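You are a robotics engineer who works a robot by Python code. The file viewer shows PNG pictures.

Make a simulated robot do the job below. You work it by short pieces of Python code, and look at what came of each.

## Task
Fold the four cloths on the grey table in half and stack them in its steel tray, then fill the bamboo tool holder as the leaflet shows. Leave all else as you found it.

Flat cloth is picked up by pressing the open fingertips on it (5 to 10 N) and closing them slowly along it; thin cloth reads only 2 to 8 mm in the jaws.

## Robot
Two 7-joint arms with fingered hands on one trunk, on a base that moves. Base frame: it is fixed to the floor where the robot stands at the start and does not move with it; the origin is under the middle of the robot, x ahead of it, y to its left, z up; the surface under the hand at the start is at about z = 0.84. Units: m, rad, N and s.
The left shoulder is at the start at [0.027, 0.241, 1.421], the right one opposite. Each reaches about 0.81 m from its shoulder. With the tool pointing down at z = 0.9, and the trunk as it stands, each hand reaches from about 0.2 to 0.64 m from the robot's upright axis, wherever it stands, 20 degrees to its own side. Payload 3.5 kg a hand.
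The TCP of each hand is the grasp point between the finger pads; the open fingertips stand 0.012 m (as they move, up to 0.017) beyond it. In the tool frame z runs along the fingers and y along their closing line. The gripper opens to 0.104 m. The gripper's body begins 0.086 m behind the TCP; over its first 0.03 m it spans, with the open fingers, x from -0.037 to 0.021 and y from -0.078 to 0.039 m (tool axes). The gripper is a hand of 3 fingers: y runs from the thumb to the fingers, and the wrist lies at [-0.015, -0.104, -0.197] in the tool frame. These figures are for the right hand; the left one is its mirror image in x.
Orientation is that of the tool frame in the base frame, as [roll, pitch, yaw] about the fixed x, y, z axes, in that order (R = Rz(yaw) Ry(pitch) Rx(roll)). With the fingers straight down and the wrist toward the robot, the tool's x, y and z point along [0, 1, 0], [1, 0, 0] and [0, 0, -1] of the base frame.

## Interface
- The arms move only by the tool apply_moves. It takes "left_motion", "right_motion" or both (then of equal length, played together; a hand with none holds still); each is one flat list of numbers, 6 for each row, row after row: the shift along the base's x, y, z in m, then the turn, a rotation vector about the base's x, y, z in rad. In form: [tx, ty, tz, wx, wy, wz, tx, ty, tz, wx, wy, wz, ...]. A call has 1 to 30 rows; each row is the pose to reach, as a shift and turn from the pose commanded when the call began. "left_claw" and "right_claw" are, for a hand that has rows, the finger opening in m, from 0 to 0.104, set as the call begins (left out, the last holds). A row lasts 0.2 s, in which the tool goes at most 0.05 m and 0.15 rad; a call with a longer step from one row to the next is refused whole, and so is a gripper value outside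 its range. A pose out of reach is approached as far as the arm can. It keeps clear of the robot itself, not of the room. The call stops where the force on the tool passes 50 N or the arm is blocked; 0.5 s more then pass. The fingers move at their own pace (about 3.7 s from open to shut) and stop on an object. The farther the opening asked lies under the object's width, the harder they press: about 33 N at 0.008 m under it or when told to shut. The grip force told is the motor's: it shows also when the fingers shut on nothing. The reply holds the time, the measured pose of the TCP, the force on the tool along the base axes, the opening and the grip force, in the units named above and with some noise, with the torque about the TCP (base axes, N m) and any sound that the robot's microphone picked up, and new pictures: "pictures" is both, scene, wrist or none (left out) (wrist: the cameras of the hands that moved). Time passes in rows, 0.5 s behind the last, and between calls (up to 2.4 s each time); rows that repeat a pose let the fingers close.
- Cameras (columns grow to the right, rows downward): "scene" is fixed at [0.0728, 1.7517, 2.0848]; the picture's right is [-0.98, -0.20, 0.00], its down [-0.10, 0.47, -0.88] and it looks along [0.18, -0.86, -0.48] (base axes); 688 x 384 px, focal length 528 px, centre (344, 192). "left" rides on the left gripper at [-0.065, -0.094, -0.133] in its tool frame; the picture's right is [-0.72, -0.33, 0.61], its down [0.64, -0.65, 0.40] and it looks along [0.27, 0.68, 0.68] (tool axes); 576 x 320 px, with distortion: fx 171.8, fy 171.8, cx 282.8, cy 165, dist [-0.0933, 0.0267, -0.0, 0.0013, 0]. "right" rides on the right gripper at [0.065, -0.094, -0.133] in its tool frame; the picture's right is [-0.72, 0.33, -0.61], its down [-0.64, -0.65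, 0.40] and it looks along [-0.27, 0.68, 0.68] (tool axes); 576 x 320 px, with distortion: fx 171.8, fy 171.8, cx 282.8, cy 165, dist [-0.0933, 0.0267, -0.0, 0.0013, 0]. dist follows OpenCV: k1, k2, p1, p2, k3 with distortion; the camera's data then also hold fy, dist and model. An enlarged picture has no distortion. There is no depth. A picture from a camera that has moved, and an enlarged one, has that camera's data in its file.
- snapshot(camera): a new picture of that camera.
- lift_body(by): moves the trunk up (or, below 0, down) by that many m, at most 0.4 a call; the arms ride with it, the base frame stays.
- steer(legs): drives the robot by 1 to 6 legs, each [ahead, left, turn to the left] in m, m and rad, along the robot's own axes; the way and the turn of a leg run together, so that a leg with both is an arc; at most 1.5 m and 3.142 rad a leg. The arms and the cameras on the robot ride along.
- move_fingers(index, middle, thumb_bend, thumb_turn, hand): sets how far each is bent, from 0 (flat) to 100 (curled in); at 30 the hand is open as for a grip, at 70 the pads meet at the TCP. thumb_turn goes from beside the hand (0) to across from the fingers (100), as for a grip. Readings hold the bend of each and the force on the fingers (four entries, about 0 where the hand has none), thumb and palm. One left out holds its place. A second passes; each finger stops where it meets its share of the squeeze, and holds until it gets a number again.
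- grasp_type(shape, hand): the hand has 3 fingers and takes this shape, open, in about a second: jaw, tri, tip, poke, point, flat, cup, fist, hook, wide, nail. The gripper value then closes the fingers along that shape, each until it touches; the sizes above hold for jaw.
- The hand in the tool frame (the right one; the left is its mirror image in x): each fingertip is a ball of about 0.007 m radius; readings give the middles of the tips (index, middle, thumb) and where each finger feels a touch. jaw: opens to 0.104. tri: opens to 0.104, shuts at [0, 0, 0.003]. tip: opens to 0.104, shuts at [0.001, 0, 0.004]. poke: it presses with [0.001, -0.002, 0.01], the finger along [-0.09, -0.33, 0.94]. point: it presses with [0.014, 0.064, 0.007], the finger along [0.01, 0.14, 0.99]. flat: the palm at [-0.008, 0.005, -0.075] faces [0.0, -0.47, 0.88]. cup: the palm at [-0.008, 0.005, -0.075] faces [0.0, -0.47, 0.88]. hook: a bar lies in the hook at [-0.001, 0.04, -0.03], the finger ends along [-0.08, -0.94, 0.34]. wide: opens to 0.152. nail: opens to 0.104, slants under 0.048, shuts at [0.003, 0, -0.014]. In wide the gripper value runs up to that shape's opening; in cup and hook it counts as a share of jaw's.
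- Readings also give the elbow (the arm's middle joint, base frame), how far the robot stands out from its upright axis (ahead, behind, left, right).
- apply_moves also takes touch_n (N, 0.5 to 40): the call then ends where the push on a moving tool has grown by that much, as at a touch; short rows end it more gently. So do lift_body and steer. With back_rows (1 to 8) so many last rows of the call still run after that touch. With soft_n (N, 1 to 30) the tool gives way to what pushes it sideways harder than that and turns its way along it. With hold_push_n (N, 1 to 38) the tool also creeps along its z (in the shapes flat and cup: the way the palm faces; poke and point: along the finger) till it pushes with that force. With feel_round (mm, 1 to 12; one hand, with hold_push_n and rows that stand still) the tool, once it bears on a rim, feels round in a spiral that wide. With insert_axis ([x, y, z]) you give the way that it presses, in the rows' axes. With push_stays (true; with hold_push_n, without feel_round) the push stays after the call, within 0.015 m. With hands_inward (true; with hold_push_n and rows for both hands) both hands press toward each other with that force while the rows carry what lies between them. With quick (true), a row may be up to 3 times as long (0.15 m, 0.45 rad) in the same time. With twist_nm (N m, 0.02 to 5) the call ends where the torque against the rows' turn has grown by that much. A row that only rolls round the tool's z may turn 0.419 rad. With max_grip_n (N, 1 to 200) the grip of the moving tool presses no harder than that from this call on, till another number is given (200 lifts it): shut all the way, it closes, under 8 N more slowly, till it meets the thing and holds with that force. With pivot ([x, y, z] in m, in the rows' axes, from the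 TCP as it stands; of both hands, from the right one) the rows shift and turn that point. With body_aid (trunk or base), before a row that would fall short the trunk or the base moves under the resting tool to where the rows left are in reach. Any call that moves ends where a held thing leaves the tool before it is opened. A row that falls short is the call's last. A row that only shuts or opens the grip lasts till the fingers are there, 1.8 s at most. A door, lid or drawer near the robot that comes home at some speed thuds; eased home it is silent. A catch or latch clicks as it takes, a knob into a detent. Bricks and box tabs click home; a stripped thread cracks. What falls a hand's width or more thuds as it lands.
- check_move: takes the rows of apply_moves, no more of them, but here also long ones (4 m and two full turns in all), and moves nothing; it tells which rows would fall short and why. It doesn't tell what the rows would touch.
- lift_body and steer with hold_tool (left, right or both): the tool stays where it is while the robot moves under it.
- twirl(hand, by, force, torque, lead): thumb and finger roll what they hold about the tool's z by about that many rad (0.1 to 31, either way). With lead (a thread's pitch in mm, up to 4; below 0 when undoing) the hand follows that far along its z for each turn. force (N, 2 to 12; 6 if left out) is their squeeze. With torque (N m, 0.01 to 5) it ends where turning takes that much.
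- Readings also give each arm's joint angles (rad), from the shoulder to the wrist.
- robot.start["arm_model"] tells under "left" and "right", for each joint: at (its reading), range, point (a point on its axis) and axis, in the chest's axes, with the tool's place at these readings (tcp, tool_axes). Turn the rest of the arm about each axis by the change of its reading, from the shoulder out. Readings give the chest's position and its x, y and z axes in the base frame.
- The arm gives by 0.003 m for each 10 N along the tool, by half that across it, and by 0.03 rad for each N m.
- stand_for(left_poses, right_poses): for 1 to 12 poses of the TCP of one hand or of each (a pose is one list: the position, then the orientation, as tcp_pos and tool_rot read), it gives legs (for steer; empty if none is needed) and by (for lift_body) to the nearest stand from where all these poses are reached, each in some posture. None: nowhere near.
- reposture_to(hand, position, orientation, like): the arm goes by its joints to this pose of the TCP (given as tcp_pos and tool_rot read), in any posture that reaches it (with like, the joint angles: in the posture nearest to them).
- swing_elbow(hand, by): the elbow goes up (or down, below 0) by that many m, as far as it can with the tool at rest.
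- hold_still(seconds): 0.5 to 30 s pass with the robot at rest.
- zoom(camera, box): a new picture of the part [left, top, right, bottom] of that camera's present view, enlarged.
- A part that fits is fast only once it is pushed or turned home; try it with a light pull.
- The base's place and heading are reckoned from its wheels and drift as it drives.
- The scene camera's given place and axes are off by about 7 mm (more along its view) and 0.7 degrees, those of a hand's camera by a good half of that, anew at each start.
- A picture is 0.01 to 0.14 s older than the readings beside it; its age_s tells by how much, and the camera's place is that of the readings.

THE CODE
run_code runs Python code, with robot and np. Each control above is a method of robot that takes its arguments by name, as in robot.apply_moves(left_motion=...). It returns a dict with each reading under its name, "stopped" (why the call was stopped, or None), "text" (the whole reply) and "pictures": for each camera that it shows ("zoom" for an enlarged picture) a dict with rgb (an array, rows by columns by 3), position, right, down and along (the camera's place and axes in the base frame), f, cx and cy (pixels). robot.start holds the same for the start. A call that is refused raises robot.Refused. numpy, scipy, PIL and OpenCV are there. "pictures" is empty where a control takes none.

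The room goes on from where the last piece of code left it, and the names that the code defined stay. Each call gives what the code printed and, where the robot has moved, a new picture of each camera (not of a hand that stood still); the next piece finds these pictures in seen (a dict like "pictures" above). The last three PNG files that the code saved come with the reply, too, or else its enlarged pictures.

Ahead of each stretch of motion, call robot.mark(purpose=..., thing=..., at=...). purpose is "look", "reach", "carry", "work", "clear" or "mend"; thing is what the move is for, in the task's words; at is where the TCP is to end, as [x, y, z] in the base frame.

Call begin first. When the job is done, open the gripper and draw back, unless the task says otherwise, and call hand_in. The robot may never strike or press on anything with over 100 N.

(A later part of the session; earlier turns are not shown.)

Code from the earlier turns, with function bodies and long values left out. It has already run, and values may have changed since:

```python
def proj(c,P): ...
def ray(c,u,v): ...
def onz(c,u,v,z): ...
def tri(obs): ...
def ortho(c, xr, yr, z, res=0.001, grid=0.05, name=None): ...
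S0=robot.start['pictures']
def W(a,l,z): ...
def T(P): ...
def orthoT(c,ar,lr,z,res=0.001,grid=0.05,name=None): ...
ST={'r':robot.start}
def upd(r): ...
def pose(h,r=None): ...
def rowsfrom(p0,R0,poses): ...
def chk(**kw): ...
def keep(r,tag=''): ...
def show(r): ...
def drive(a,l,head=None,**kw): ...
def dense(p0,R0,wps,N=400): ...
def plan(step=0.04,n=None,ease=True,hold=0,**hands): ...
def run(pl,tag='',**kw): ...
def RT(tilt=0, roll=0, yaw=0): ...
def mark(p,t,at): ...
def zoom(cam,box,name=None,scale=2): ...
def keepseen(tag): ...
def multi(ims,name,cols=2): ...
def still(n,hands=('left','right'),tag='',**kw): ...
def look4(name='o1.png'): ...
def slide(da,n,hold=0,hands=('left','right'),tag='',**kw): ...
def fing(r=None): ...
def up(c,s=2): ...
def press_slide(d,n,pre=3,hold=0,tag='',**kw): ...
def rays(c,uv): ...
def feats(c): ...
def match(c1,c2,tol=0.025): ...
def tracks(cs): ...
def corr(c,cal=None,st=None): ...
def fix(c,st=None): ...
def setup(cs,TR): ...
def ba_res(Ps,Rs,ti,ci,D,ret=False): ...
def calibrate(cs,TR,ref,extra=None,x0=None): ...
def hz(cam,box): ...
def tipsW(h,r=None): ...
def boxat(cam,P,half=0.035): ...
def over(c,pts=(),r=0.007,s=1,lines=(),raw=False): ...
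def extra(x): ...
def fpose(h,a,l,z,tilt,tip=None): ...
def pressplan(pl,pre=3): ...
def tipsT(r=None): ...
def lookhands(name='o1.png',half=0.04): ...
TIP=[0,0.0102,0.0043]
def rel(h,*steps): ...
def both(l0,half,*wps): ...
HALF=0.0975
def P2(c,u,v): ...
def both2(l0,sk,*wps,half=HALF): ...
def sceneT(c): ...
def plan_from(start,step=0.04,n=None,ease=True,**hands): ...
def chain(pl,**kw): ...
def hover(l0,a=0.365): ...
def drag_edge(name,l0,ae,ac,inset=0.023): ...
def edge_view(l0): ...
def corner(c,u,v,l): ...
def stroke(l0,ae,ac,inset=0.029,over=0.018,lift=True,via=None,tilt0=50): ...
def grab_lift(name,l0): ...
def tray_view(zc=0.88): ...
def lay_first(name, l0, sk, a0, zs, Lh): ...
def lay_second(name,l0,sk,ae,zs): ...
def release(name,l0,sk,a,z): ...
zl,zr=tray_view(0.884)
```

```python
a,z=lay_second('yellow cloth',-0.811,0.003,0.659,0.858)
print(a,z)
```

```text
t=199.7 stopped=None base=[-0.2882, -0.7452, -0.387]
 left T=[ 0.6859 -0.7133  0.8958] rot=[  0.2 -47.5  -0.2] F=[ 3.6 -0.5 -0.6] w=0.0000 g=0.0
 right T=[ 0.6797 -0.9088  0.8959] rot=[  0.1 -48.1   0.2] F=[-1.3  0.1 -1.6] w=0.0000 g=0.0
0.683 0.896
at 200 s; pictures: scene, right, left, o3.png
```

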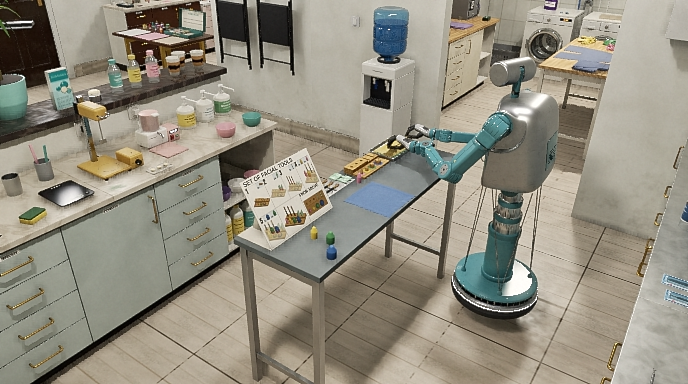

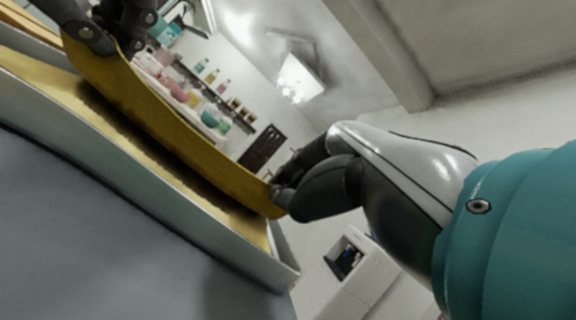

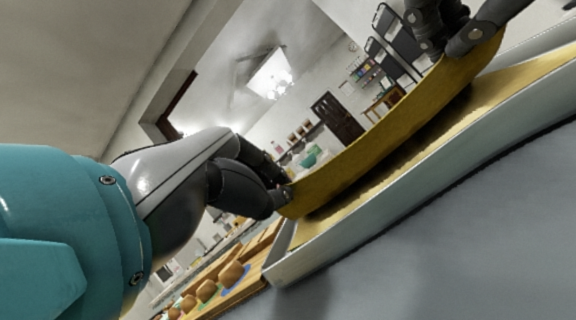

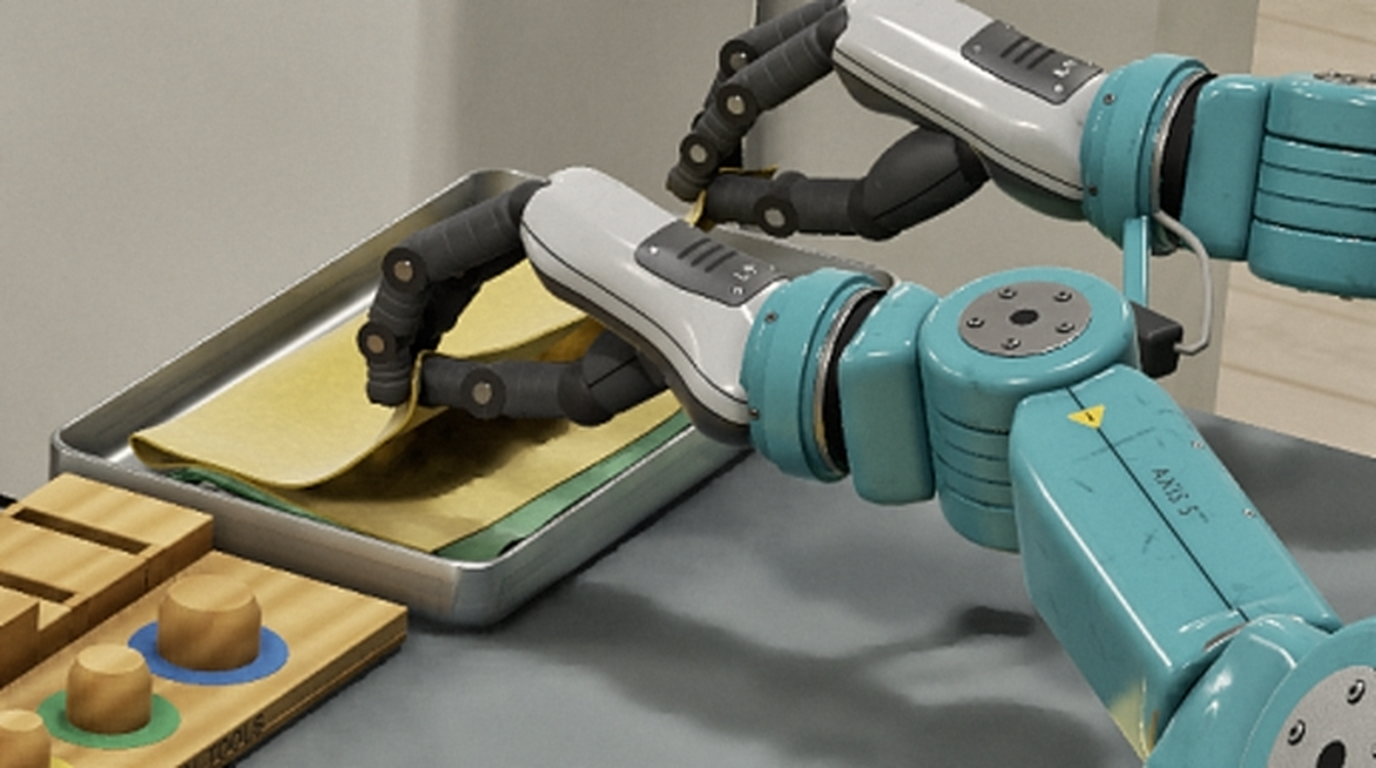

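```python
release('yellow cloth',-0.811,0.003,a,z)
```

```text
t=202.3 stopped=None base=[-0.2882, -0.7452, -0.387]
 left T=[ 0.5795 -0.7135  0.9542] rot=[ -0.1 -20.3   0.3] F=[ 1.8 -0.2 -0.5] w=0.0204 g=0.0
 right T=[ 0.5802 -0.9086  0.954 ] rot=[  0.1 -20.3  -0.2] F=[ 0.3  0.1 -0.2] w=0.0226 g=0.0
at 202 s; pictures: scene, right, left, o1.png, o2.png
```

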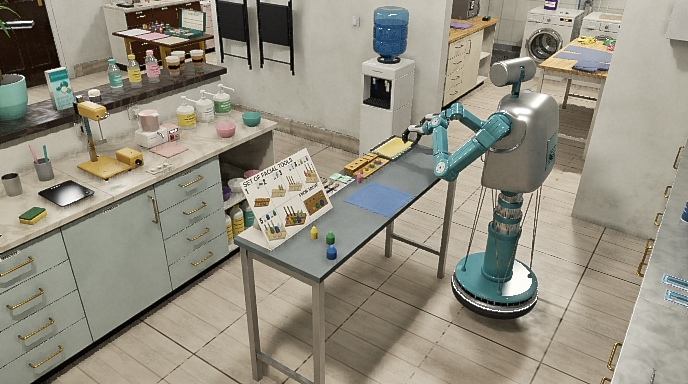

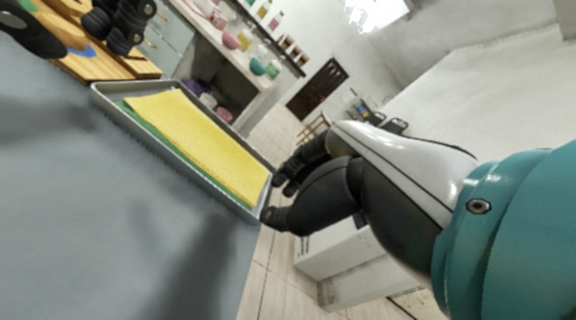

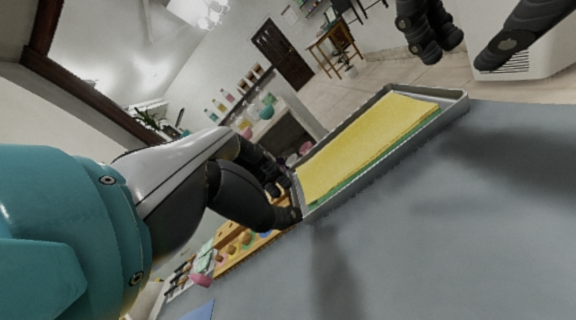

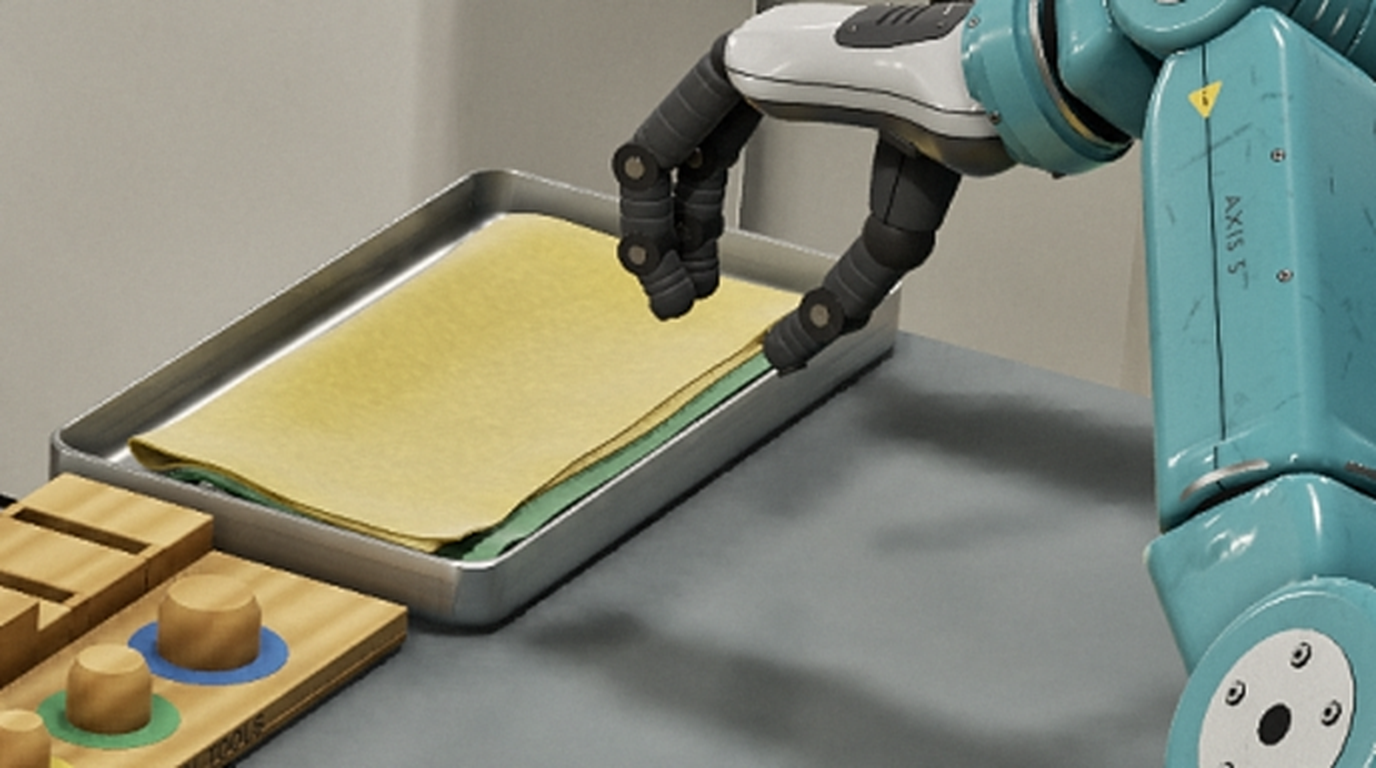

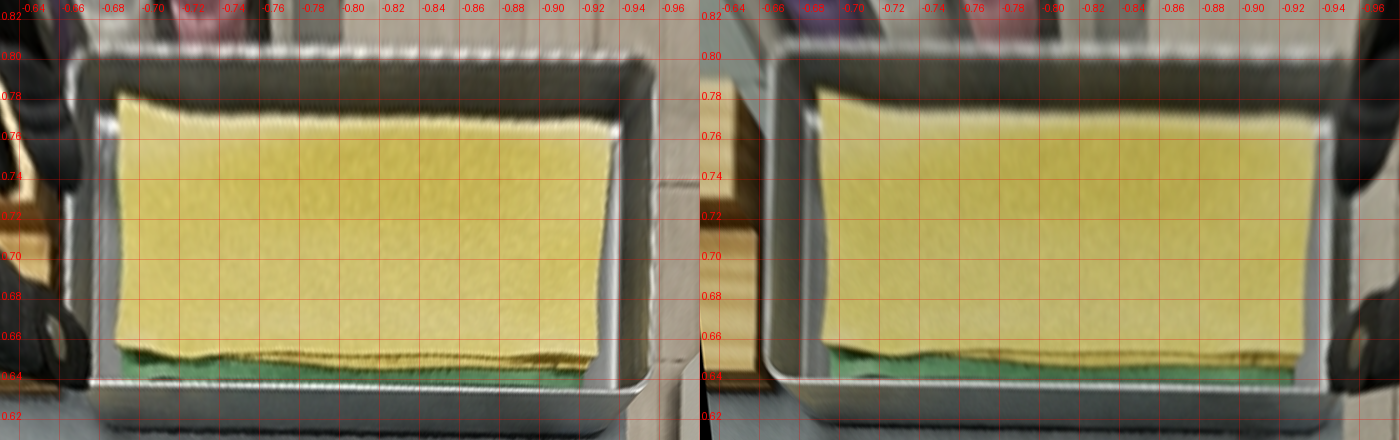

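```python
l0=-0.269
mark('reach','blue cloth',W(0.365,l0+HALF,0.895))
drive(-0.12,l0)
for h in('left','right'): upd(robot.move_fingers(index=68,middle=68,thumb_bend=27,hand=h))
ZE=hover(l0); tipsT()
print(ST['r']['left_fingertips'],TIP)
uv=proj(S0['scene'],np.array([W(a,l,0.84) for a in(0.30,0.66) for l in(l0-0.17,l0+0.17)]))
zz=zoom('scene',[*uv.min(0),*uv.max(0)],'o2.png')
```

```text
t=205.7 stopped=None base=[-0.2036, -0.2037, -0.408]
 left T=[ 0.4507 -0.1885  0.9544] rot=[ -0.2 -20.4  -0.6] F=[ 1.8  0.1 -0.8] w=0.0204 g=0.0
 right T=[ 0.448  -0.3835  0.954 ] rot=[ -0.2 -20.3  -1.2] F=[-0.8  0.3 -1. ] w=0.0226 g=0.0
t=211.1 stopped=None base=[-0.2035, -0.2034, -0.408]
 left T=[ 0.355  -0.1718  0.8932] rot=[ -0.1 -27.8   0. ] F=[ 1.9 -0.3 -0.3] w=0.0573 g=0.1
 right T=[ 0.3529 -0.3663  0.894 ] rot=[ -0.  -27.8  -0.2] F=[-0.4 -0.2 -0.2] w=0.0566 g=0.0
left [[0.3656, -0.1776, 0.8952], [0.3656, -0.1612, 0.8944], [0.301, -0.1651, 0.8653]]
right [[0.3625, -0.3608, 0.8948], [0.364, -0.378, 0.8954], [0.3, -0.3737, 0.8654]]
[[-0.0058, 0.0103, 0.0032], [0.0106, 0.0099, 0.0039], [0.0067, -0.0608, -0.0005]] [0, 0.0102, 0.0043]
at 211 s; pictures: scene, right, left, o3.png, o2.png
```

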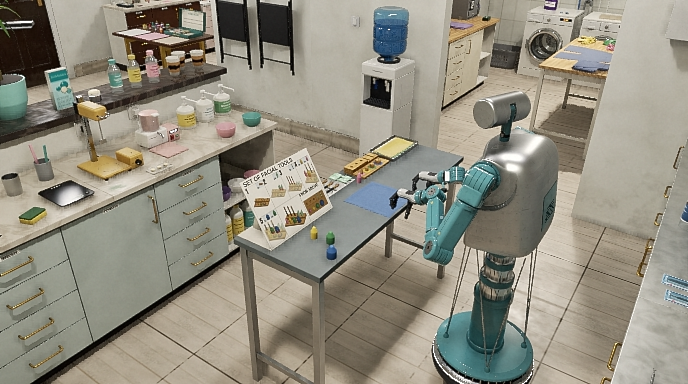

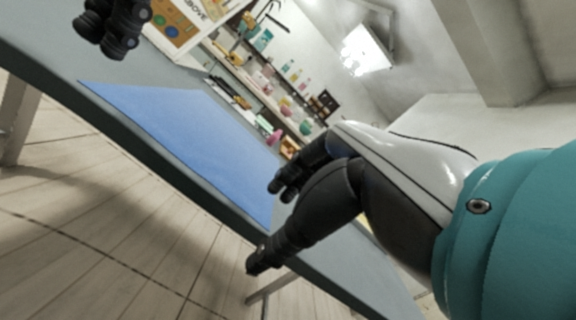

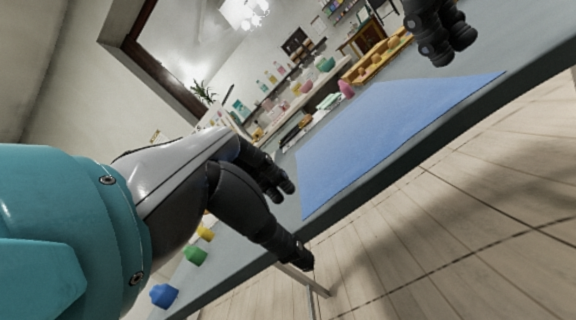

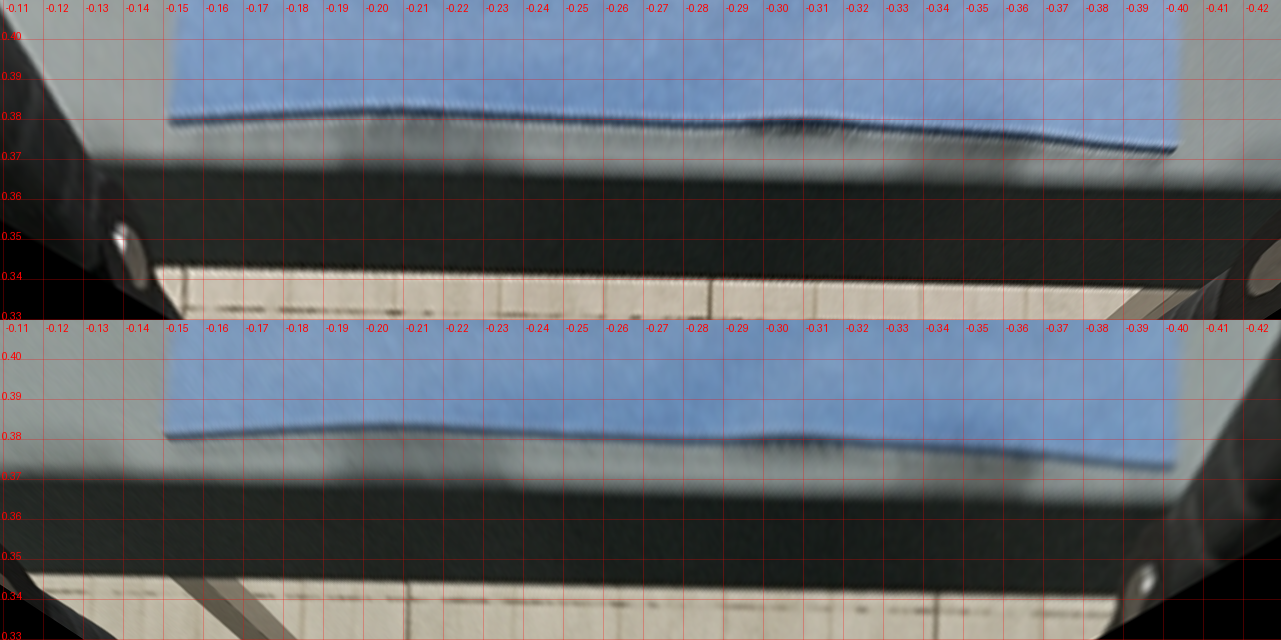

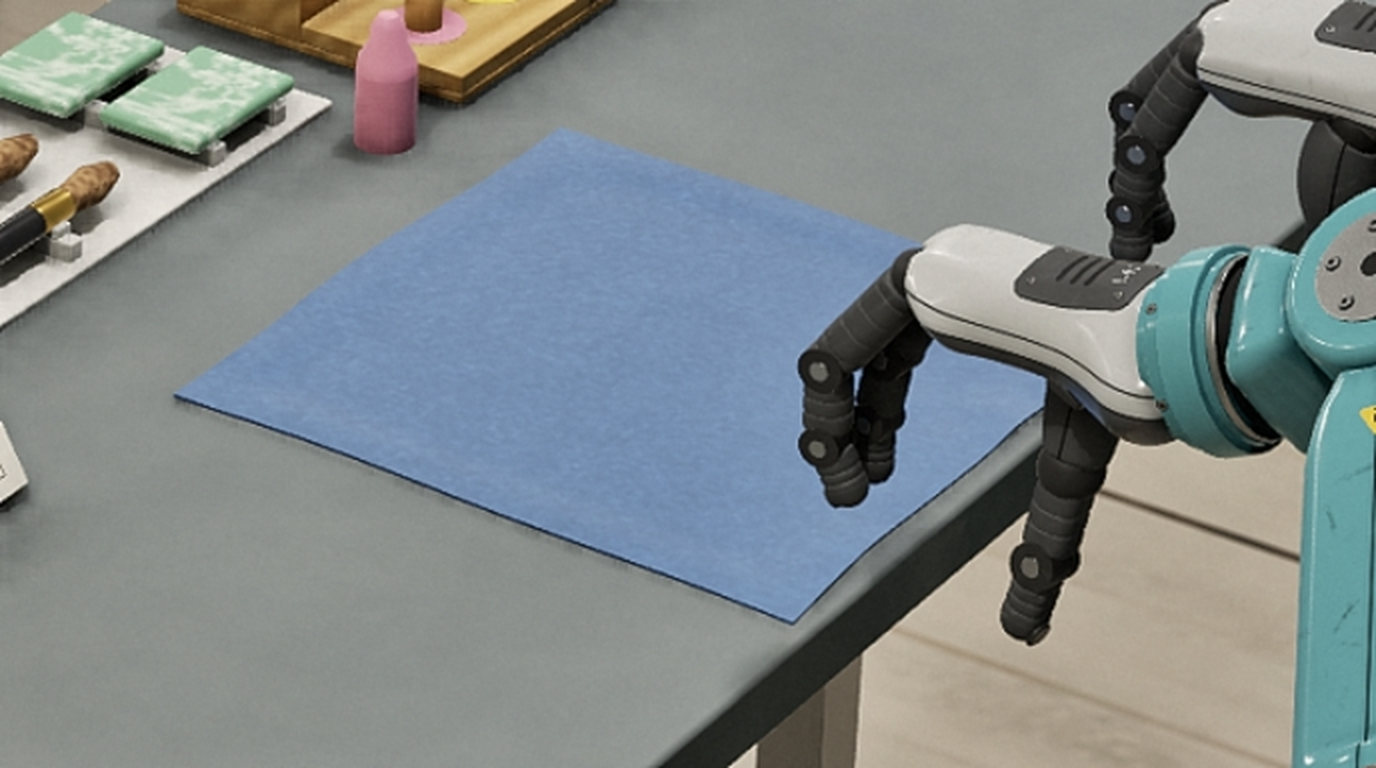

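```python
l0=-0.2765
AE={'left':0.371,'right':0.3655}; AC={'left':0.381,'right':0.375}
mark('reach','blue cloth',W(0.36,l0+HALF,0.8425))
stroke(l0,AE,AC,inset=0.028,over=0.020,lift=False,tilt0=50)
Z=edge_view(l0)
```

```text
t=212.8 stopped=None base=[-0.2035, -0.2034, -0.408]
 left T=[ 0.3988 -0.1795  0.8472] rot=[  0.  -50.2   0.1] F=[ 3.4 -0.  -0.1] w=0.0573 g=0.1
 right T=[ 0.3936 -0.3739  0.846 ] rot=[  0.2 -50.1   0.4] F=[-1.8  0.3  0. ] w=0.0566 g=0.0
left [[0.4079, -0.1853, 0.8531], [0.4081, -0.1689, 0.8523], [0.3595, -0.1729, 0.8008]]
right [[0.4022, -0.3683, 0.8504], [0.4035, -0.3855, 0.8515], [0.3556, -0.3818, 0.7995]]
t=215.1 stopped=None base=[-0.2035, -0.2034, -0.408]
 left T=[ 0.3634 -0.1785  0.8388] rot=[  0.  -50.7   0.2] F=[ 9.  -1.1  7. ] w=0.0625 g=0.0
 right T=[ 0.3573 -0.374   0.8385] rot=[ -0.2 -50.7  -0.1] F=[3.8 1.2 7.1] w=0.0633 g=0.1
left [[0.3777, -0.1859, 0.8468], [0.3793, -0.1669, 0.8481], [0.3245, -0.1719, 0.7921]]
right [[0.3728, -0.3685, 0.8469], [0.3717, -0.3855, 0.847], [0.3186, -0.38, 0.7911]]
t=216.0 stopped=None base=[-0.2035, -0.2034, -0.408]
 left T=[ 0.3591 -0.1784  0.8422] rot=[  0.1 -50.2   0.2] F=[ 4.8 -0.8  1.5] w=0.0577 g=0.1
 right T=[ 0.354  -0.3745  0.8421] rot=[ -0.4 -50.2  -0.1] F=[-0.6  0.2  0.3] w=0.0577 g=0.0
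left [[0.3698, -0.1847, 0.8481], [0.3698, -0.1669, 0.8467], [0.3198, -0.1718, 0.7958]]
right [[0.3633, -0.3685, 0.8467], [0.3637, -0.3857, 0.8482], [0.3149, -0.3806, 0.795]]
at 216 s; pictures: scene, right, left, o1.png, o2.png
```

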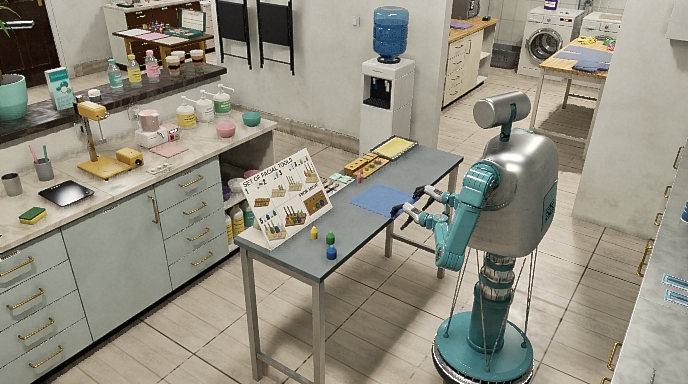

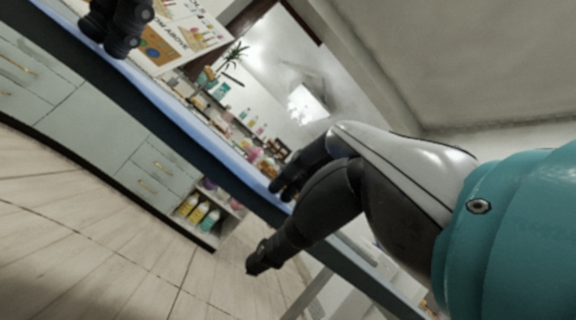

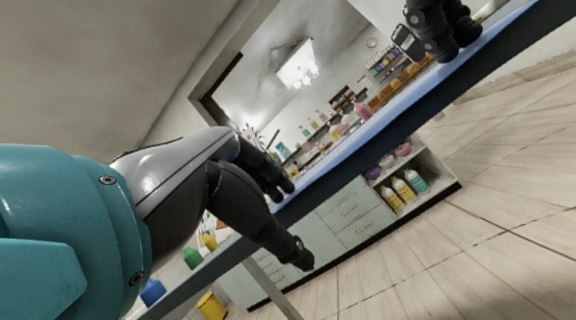

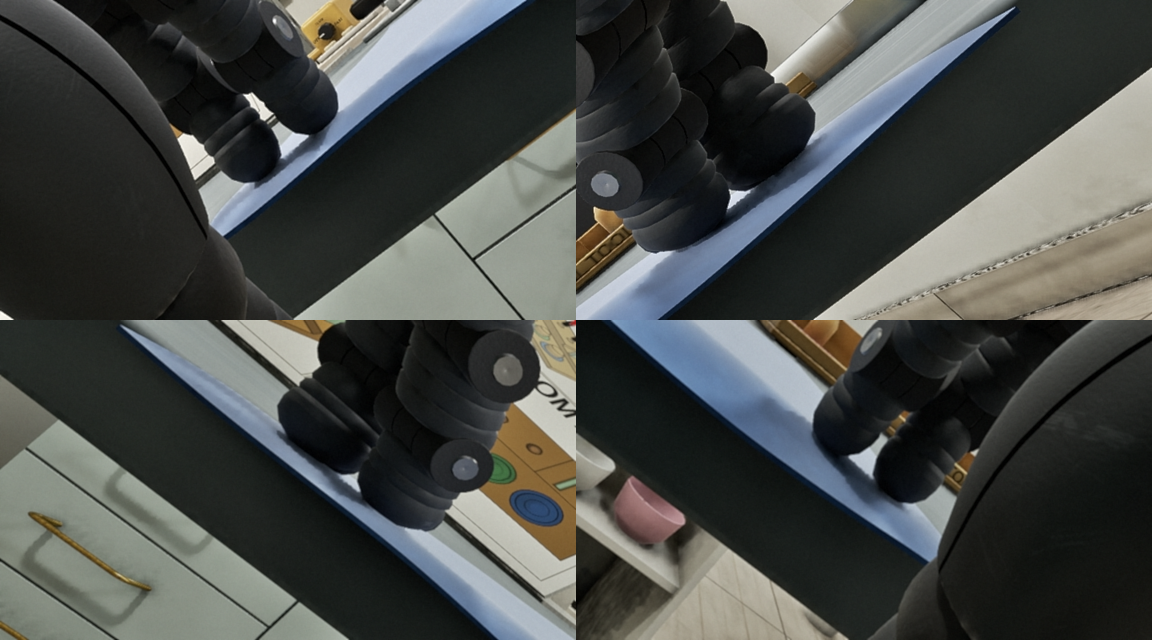

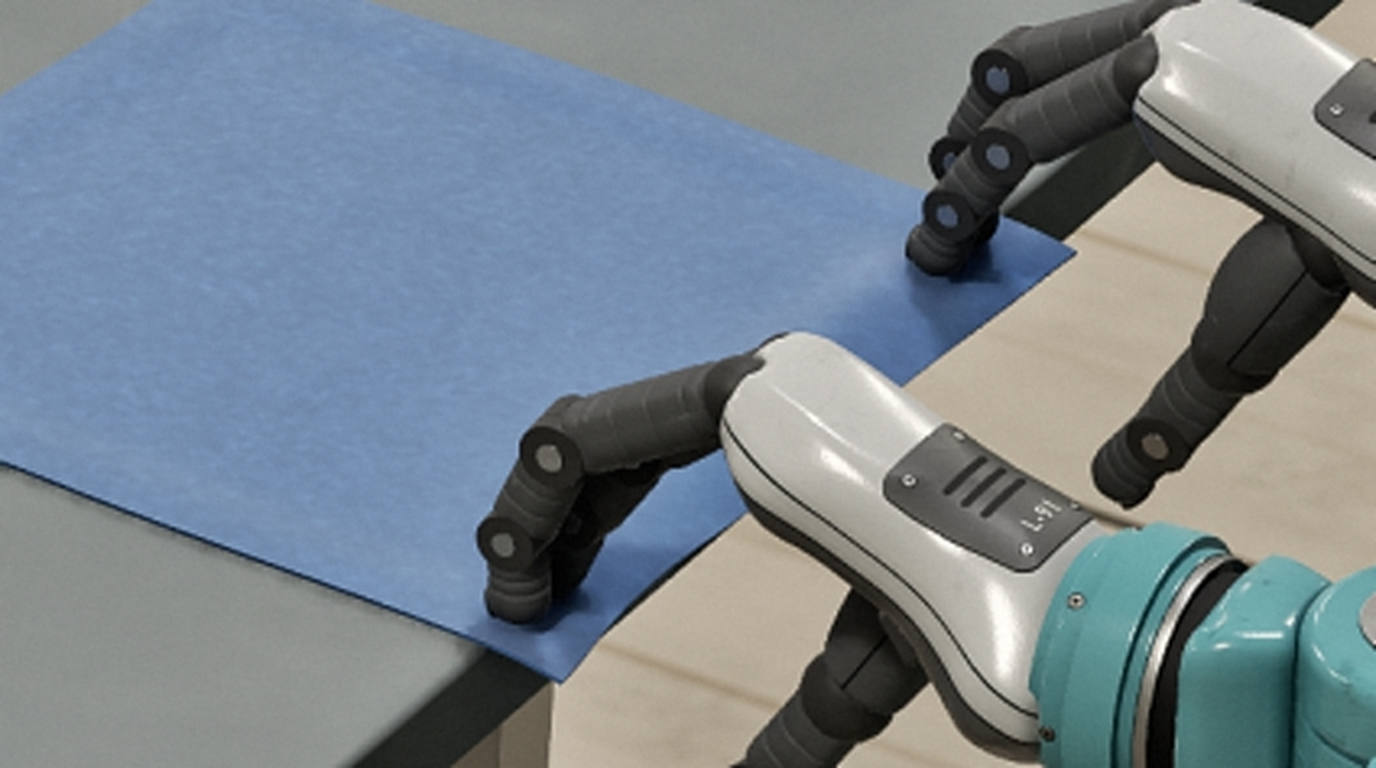

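```python
# scene: table-edge crossing and corner
for nm,(p,q) in {'left':((490,645),(560,682)),'right':((1010,218),(1077,253))}.items():
    print(nm,T(onz(zz if False else seen.get('zoom',None) or zz,p[0]/2,p[1]/2,0.839)) if False else '')
cR=fix(Z[('left','right')]); cL=fix(Z[('right','left')])
print(T(onz(cR,1017-576,10,0.833)),T(onz(cR,1017-576,10,0.830)),T(onz(cL,119,326-320,0.833)),T(onz(cL,119,6,0.830)))
```

```text
left 
right 
[ 0.39450305 -0.45375914  0.833     ] [ 0.42536453 -0.48552041  0.83      ] [ 0.40619509 -0.09540025  0.833     ] [ 0.43394306 -0.06704488  0.83      ]
at 216 s; pictures: none, as the robot has not moved
```

```python
print(corner(Z[('left','right')],1017-576,10,-0.402), corner(Z[('right','left')],119,6,-0.151))
```

```text
[ 0.3442 -0.402   0.8379] [ 0.3518 -0.151   0.8389]
at 216 s; pictures: none, as the robot has not moved
```

```python
Z=grab_lift('blue cloth',l0)
```

```text
{'left_moment': [0.02, -0.08, -0.06], 'left_finger forces': [0.0, 0.0, 0.0, 0.0, 0.1, 0.1], 'left_fingertips': [[-0.0074, 0.0133, 0.005], [0.0105, 0.0124, 0.0052], [-0.0026, 0.002, -0.0014]], 'left_joint angles': [0.194, 0.424, -1.007, 1.901, -1.239, -1.058, 1.545], 'right_moment': [-0.06, -0.24, -0.01], 'right_finger forces': [0.0, 0.0, 0.1, 0.0, 0.1, 0.0], 'right_fingertips': [[0.0064, 0.0127, 0.0048], [-0.0106, 0.0129, 0.0051], [0.0035, -0.0002, 0.0005]], 'right_joint angles': [0.14, 0.433, -0.941, 1.923, -1.255, -0.974, 1.532]}
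[63.0, 66.0, 74.0, 100.0] [64.0, 65.0, 74.0, 100.0]
t=220.6 stopped=None base=[-0.2036, -0.2033, -0.408]
 left T=[ 0.3603 -0.1791  0.8997] rot=[  0.  -41.8   0.1] F=[ 3.  -0.4 -0.9] w=0.0000 g=0.0
 right T=[ 0.3599 -0.3741  0.8993] rot=[  0.2 -41.9  -0.2] F=[-1.5  0.4 -1.6] w=0.0000 g=0.0
{'left_moment': [0.01, -0.04, -0.05], 'left_finger forces': [0.0, 0.1, 0.1, 0.0, 0.0, 0.1], 'left_fingertips': [[-0.0074, 0.0133, 0.005], [0.011, 0.0101, 0.0033], [-0.0032, 0.003, -0.0014]], 'left_joint angles': [0.258, 0.421, -0.942, 2.169, -0.853, -1.19, 1.148], 'right_moment': [-0.08, -0.29, -0.09], 'right_finger forces': [0.0, 0.0, 0.0, 0.0, 0.1, 0.1], 'right_fingertips': [[0.0065, 0.0138, 0.005], [-0.011, 0.0098, 0.0042], [0.0027, 0.0019, -0.0009]], 'right_joint angles': [0.208, 0.424, -0.869, 2.18, -0.827, -1.105, 1.114]}
[63.0, 67.0, 74.0, 100.0] [63.0, 68.0, 74.0, 100.0]
at 221 s; pictures: scene, right, left, o1.png
```

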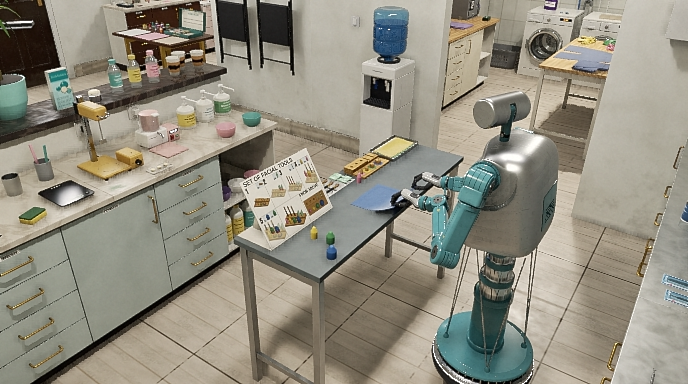

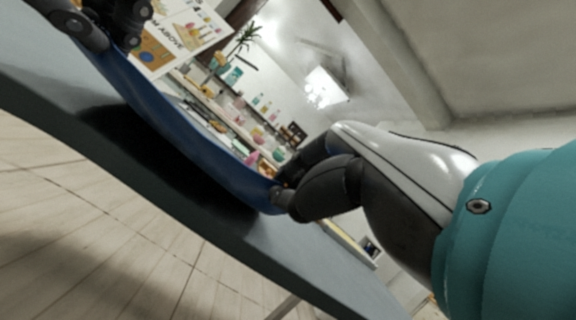

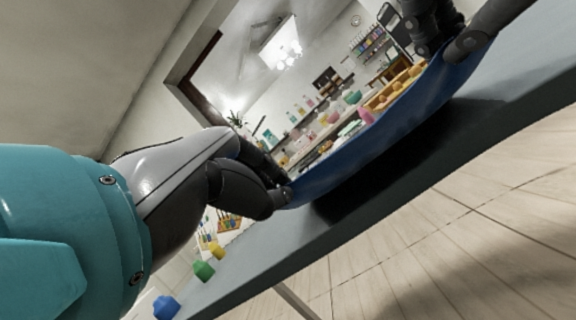

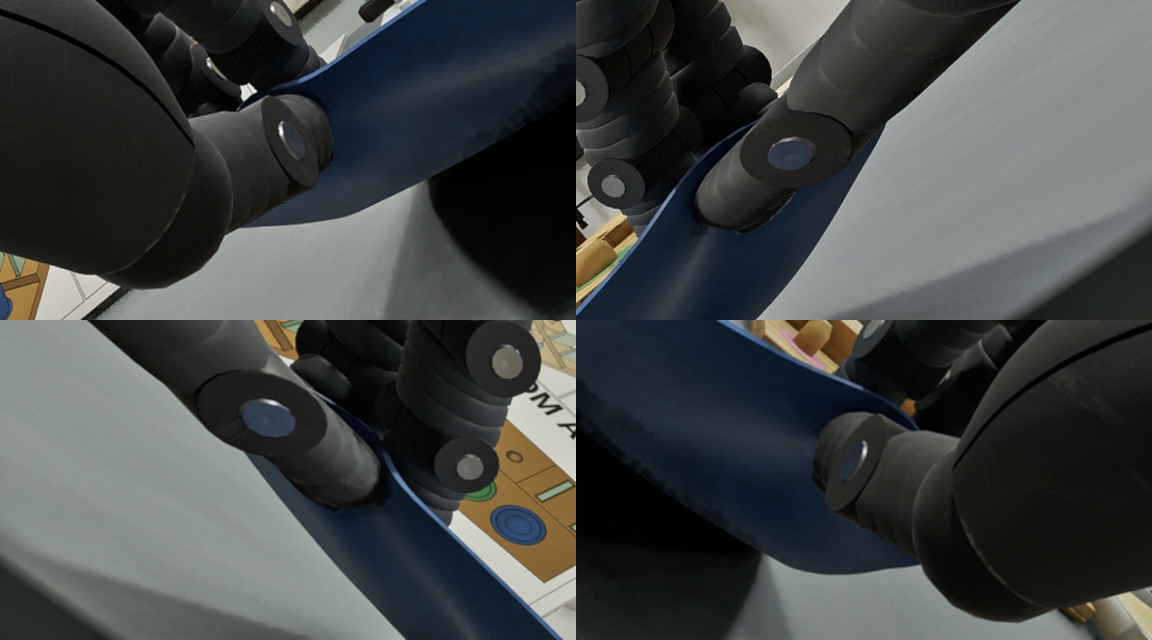

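```python
mark('carry','blue cloth',W(0.632,-0.805+HALF,1.125))
r=run(plan(step=0.03,**both2(l0,0,(0.42,1.0,36),(0.475,1.08,32),(0.49,1.125,30))))
if r['stopped'] is None:
    drive(0.022,-0.805)
```

```text
t=223.4 stopped=None base=[-0.2035, -0.2034, -0.408]
 left T=[ 0.49   -0.1792  1.1246] rot=[ -0.1 -30.1  -0.1] F=[ 2.  -0.7 -0.7] w=0.0000 g=0.0
 right T=[ 0.49   -0.3743  1.1249] rot=[ -0.  -30.1   0.3] F=[-0.6  0.3 -0.8] w=0.0000 g=0.1
t=227.0 stopped=None base=[-0.2933, -0.7665, -0.395]
 left T=[ 0.624  -0.7247  1.1248] rot=[  0.3 -29.9   0.4] F=[ 2.2  0.  -0.5] w=0.0000 g=0.1
 right T=[ 0.6265 -0.9194  1.125 ] rot=[  0.1 -30.1   1. ] F=[-0.8  0.6 -0.8] w=0.0000 g=0.1
at 227 s; pictures: scene, right, left
```

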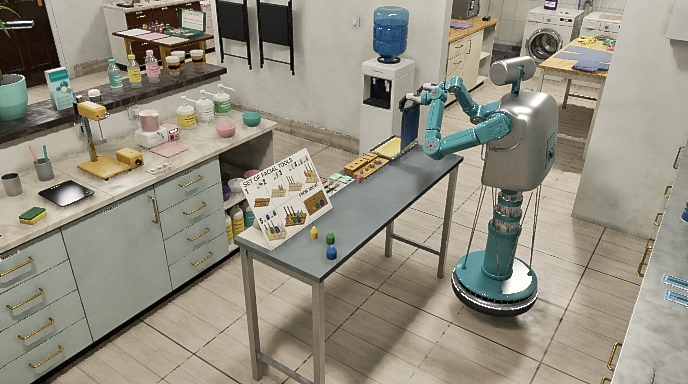

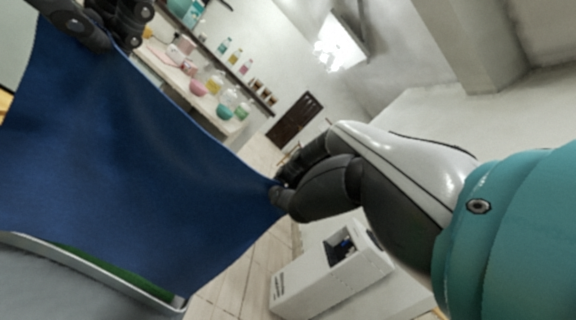

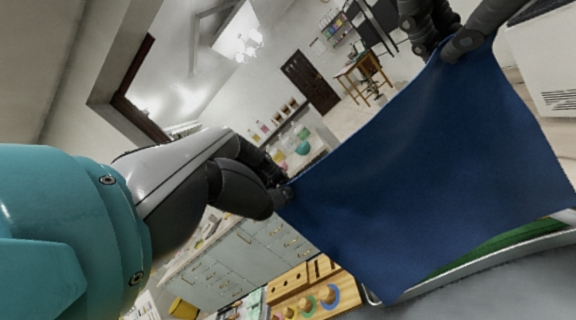

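```python
zl,zr=tray_view(0.884)
print(T(pose('left')[0]),T(pose('right')[0]))
```

```text
[ 0.62403338 -0.72473948  1.1248    ] [ 0.6265428  -0.91942498  1.125     ]
at 228 s; pictures: o2.png, o1.png
```

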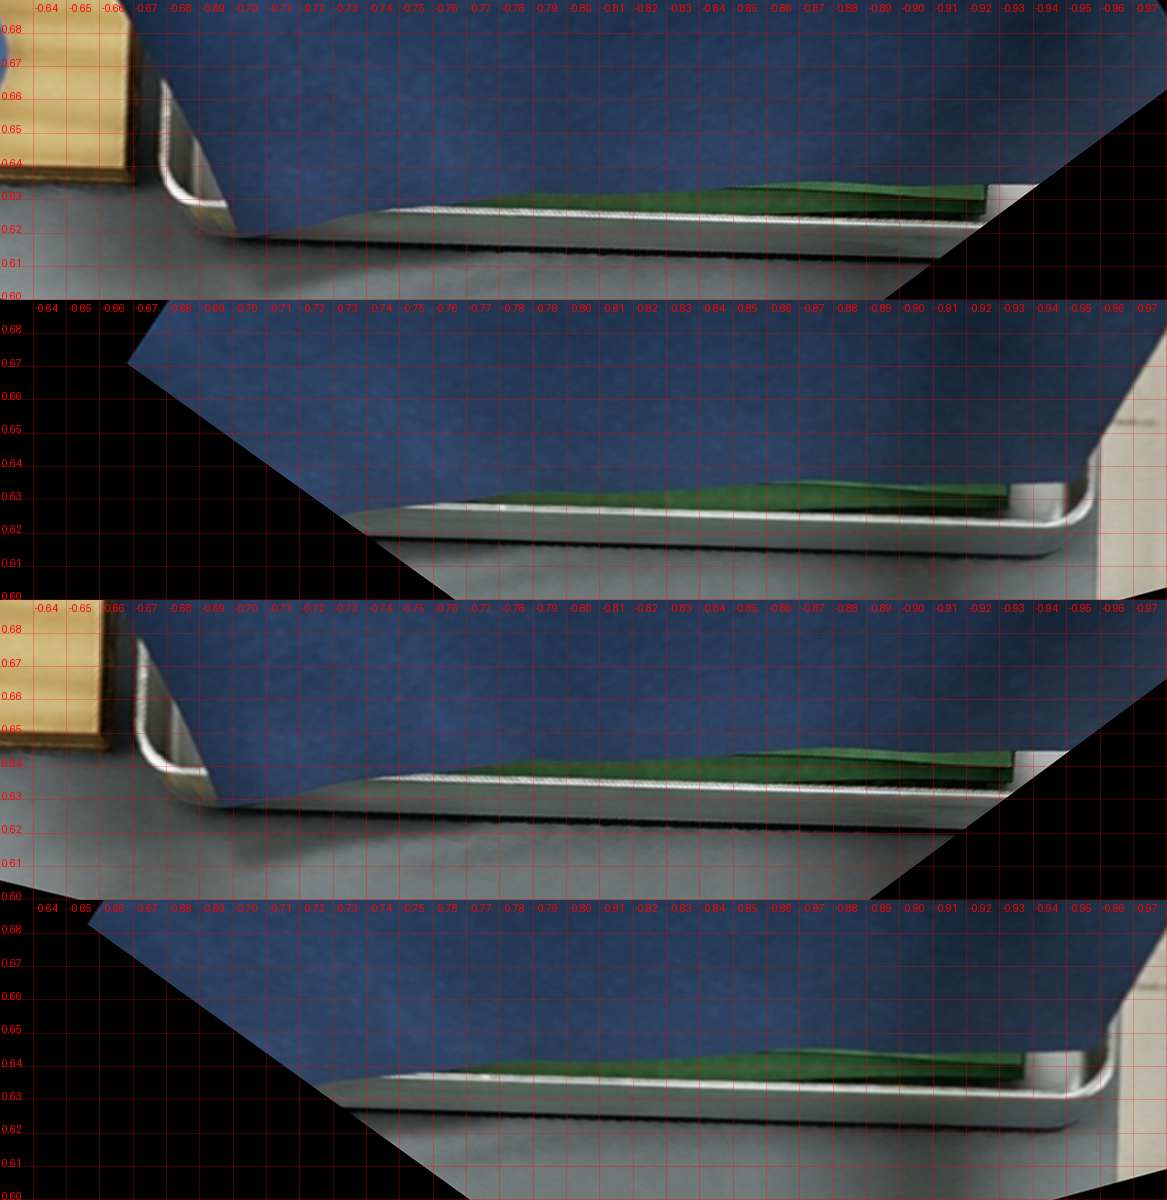

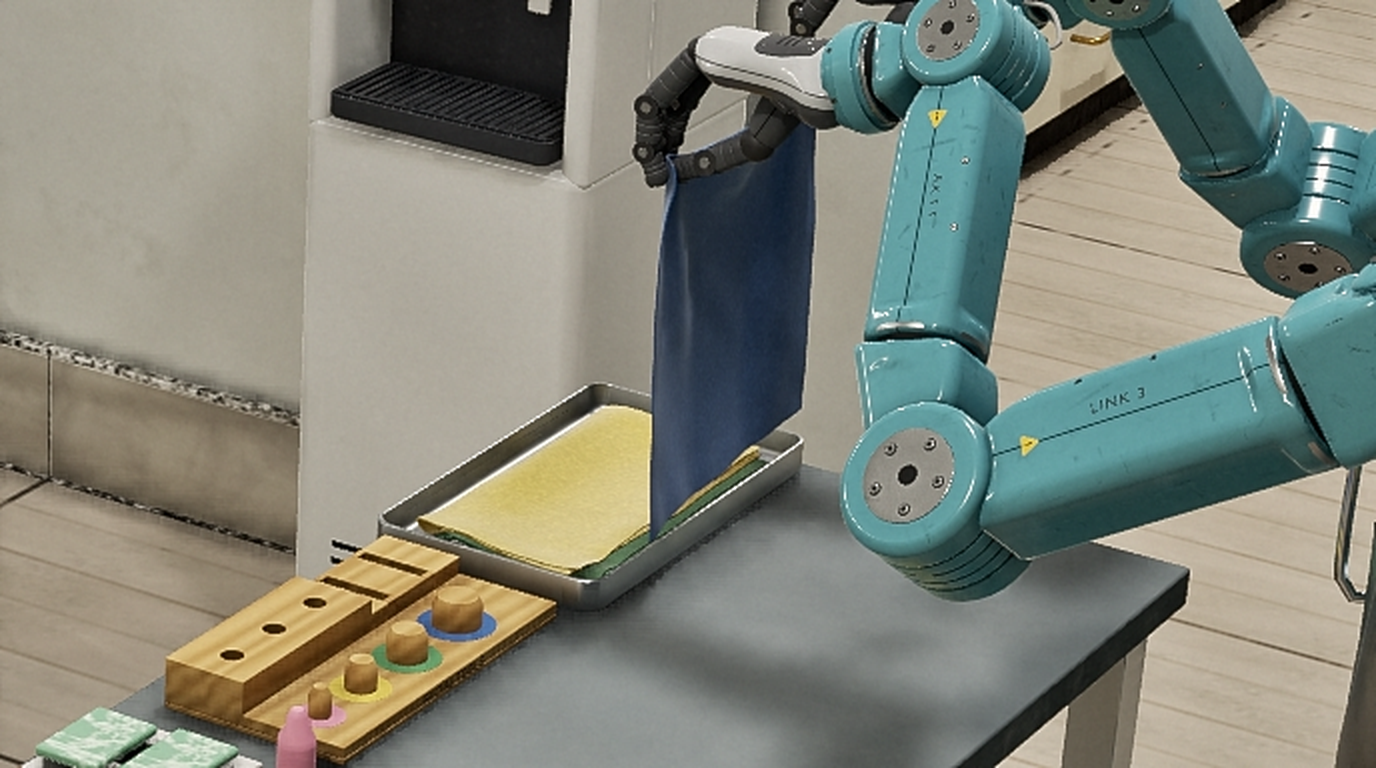

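```python
lay_first('blue cloth',-0.811,0.0045,0.657,0.861,0.241)
```

```text
t=234.0 stopped=None base=[-0.2933, -0.7669, -0.395]
 left T=[ 0.7374 -0.7142  0.9631] rot=[  0.2 -24.1  -0.1] F=[ 2.  -0.3 -0.3] w=0.0000 g=0.1
 right T=[ 0.7285 -0.9082  0.9628] rot=[ -0.1 -23.8  -0.1] F=[ 0.1  0.  -0.7] w=0.0000 g=0.1
at 234 s; pictures: scene, right, left, o2.png, o1.png
```

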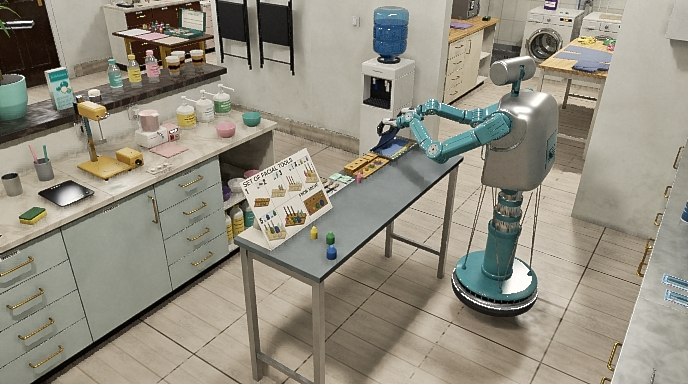

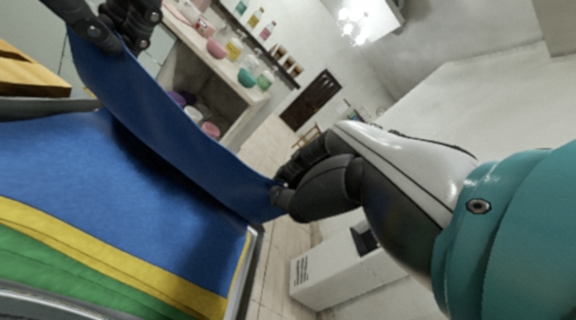

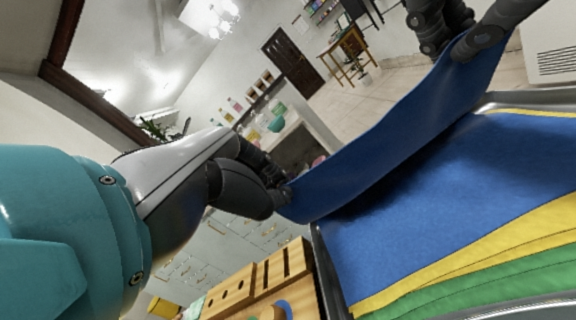

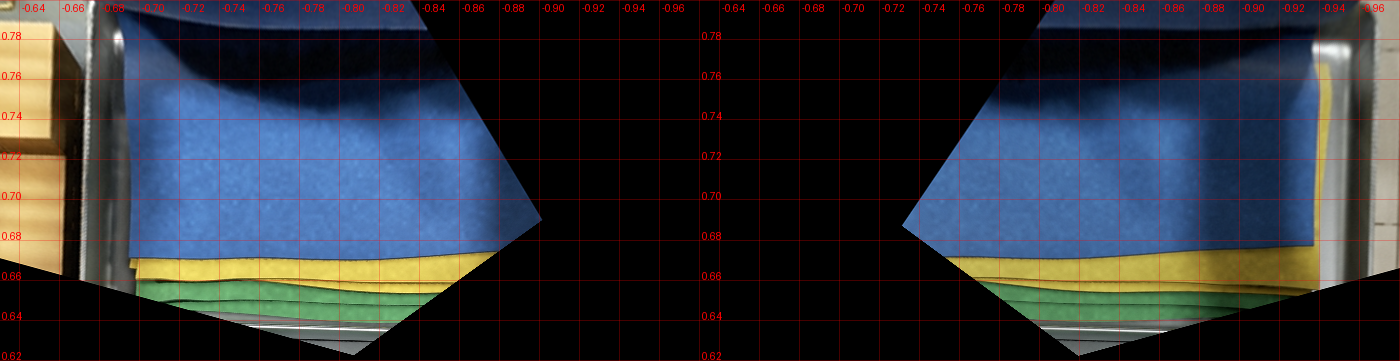

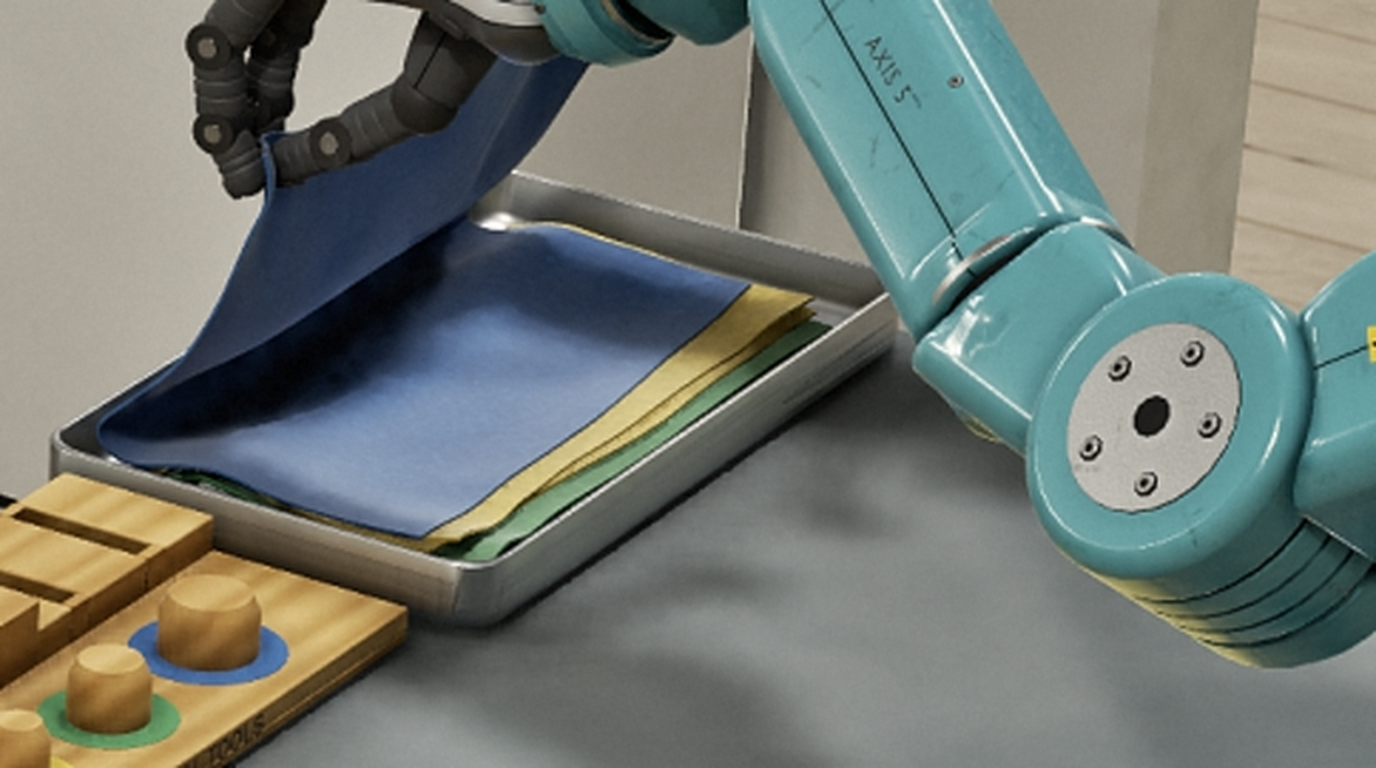

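```python
a,z=lay_second('blue cloth',-0.812,-0.001,0.668,0.863)
print(a,z)
```

```text
t=236.9 stopped=None base=[-0.2933, -0.7669, -0.395]
 left T=[ 0.6907 -0.7149  0.9005] rot=[ -0.2 -48.   -0.2] F=[ 3.2 -0.1 -1.1] w=0.0000 g=0.0
 right T=[ 0.6931 -0.9101  0.9014] rot=[ -0.  -48.3   0.1] F=[-1.4  0.2 -1.2] w=0.0000 g=0.1
0.6920000000000001 0.901
at 237 s; pictures: scene, right, left, o3.png
```

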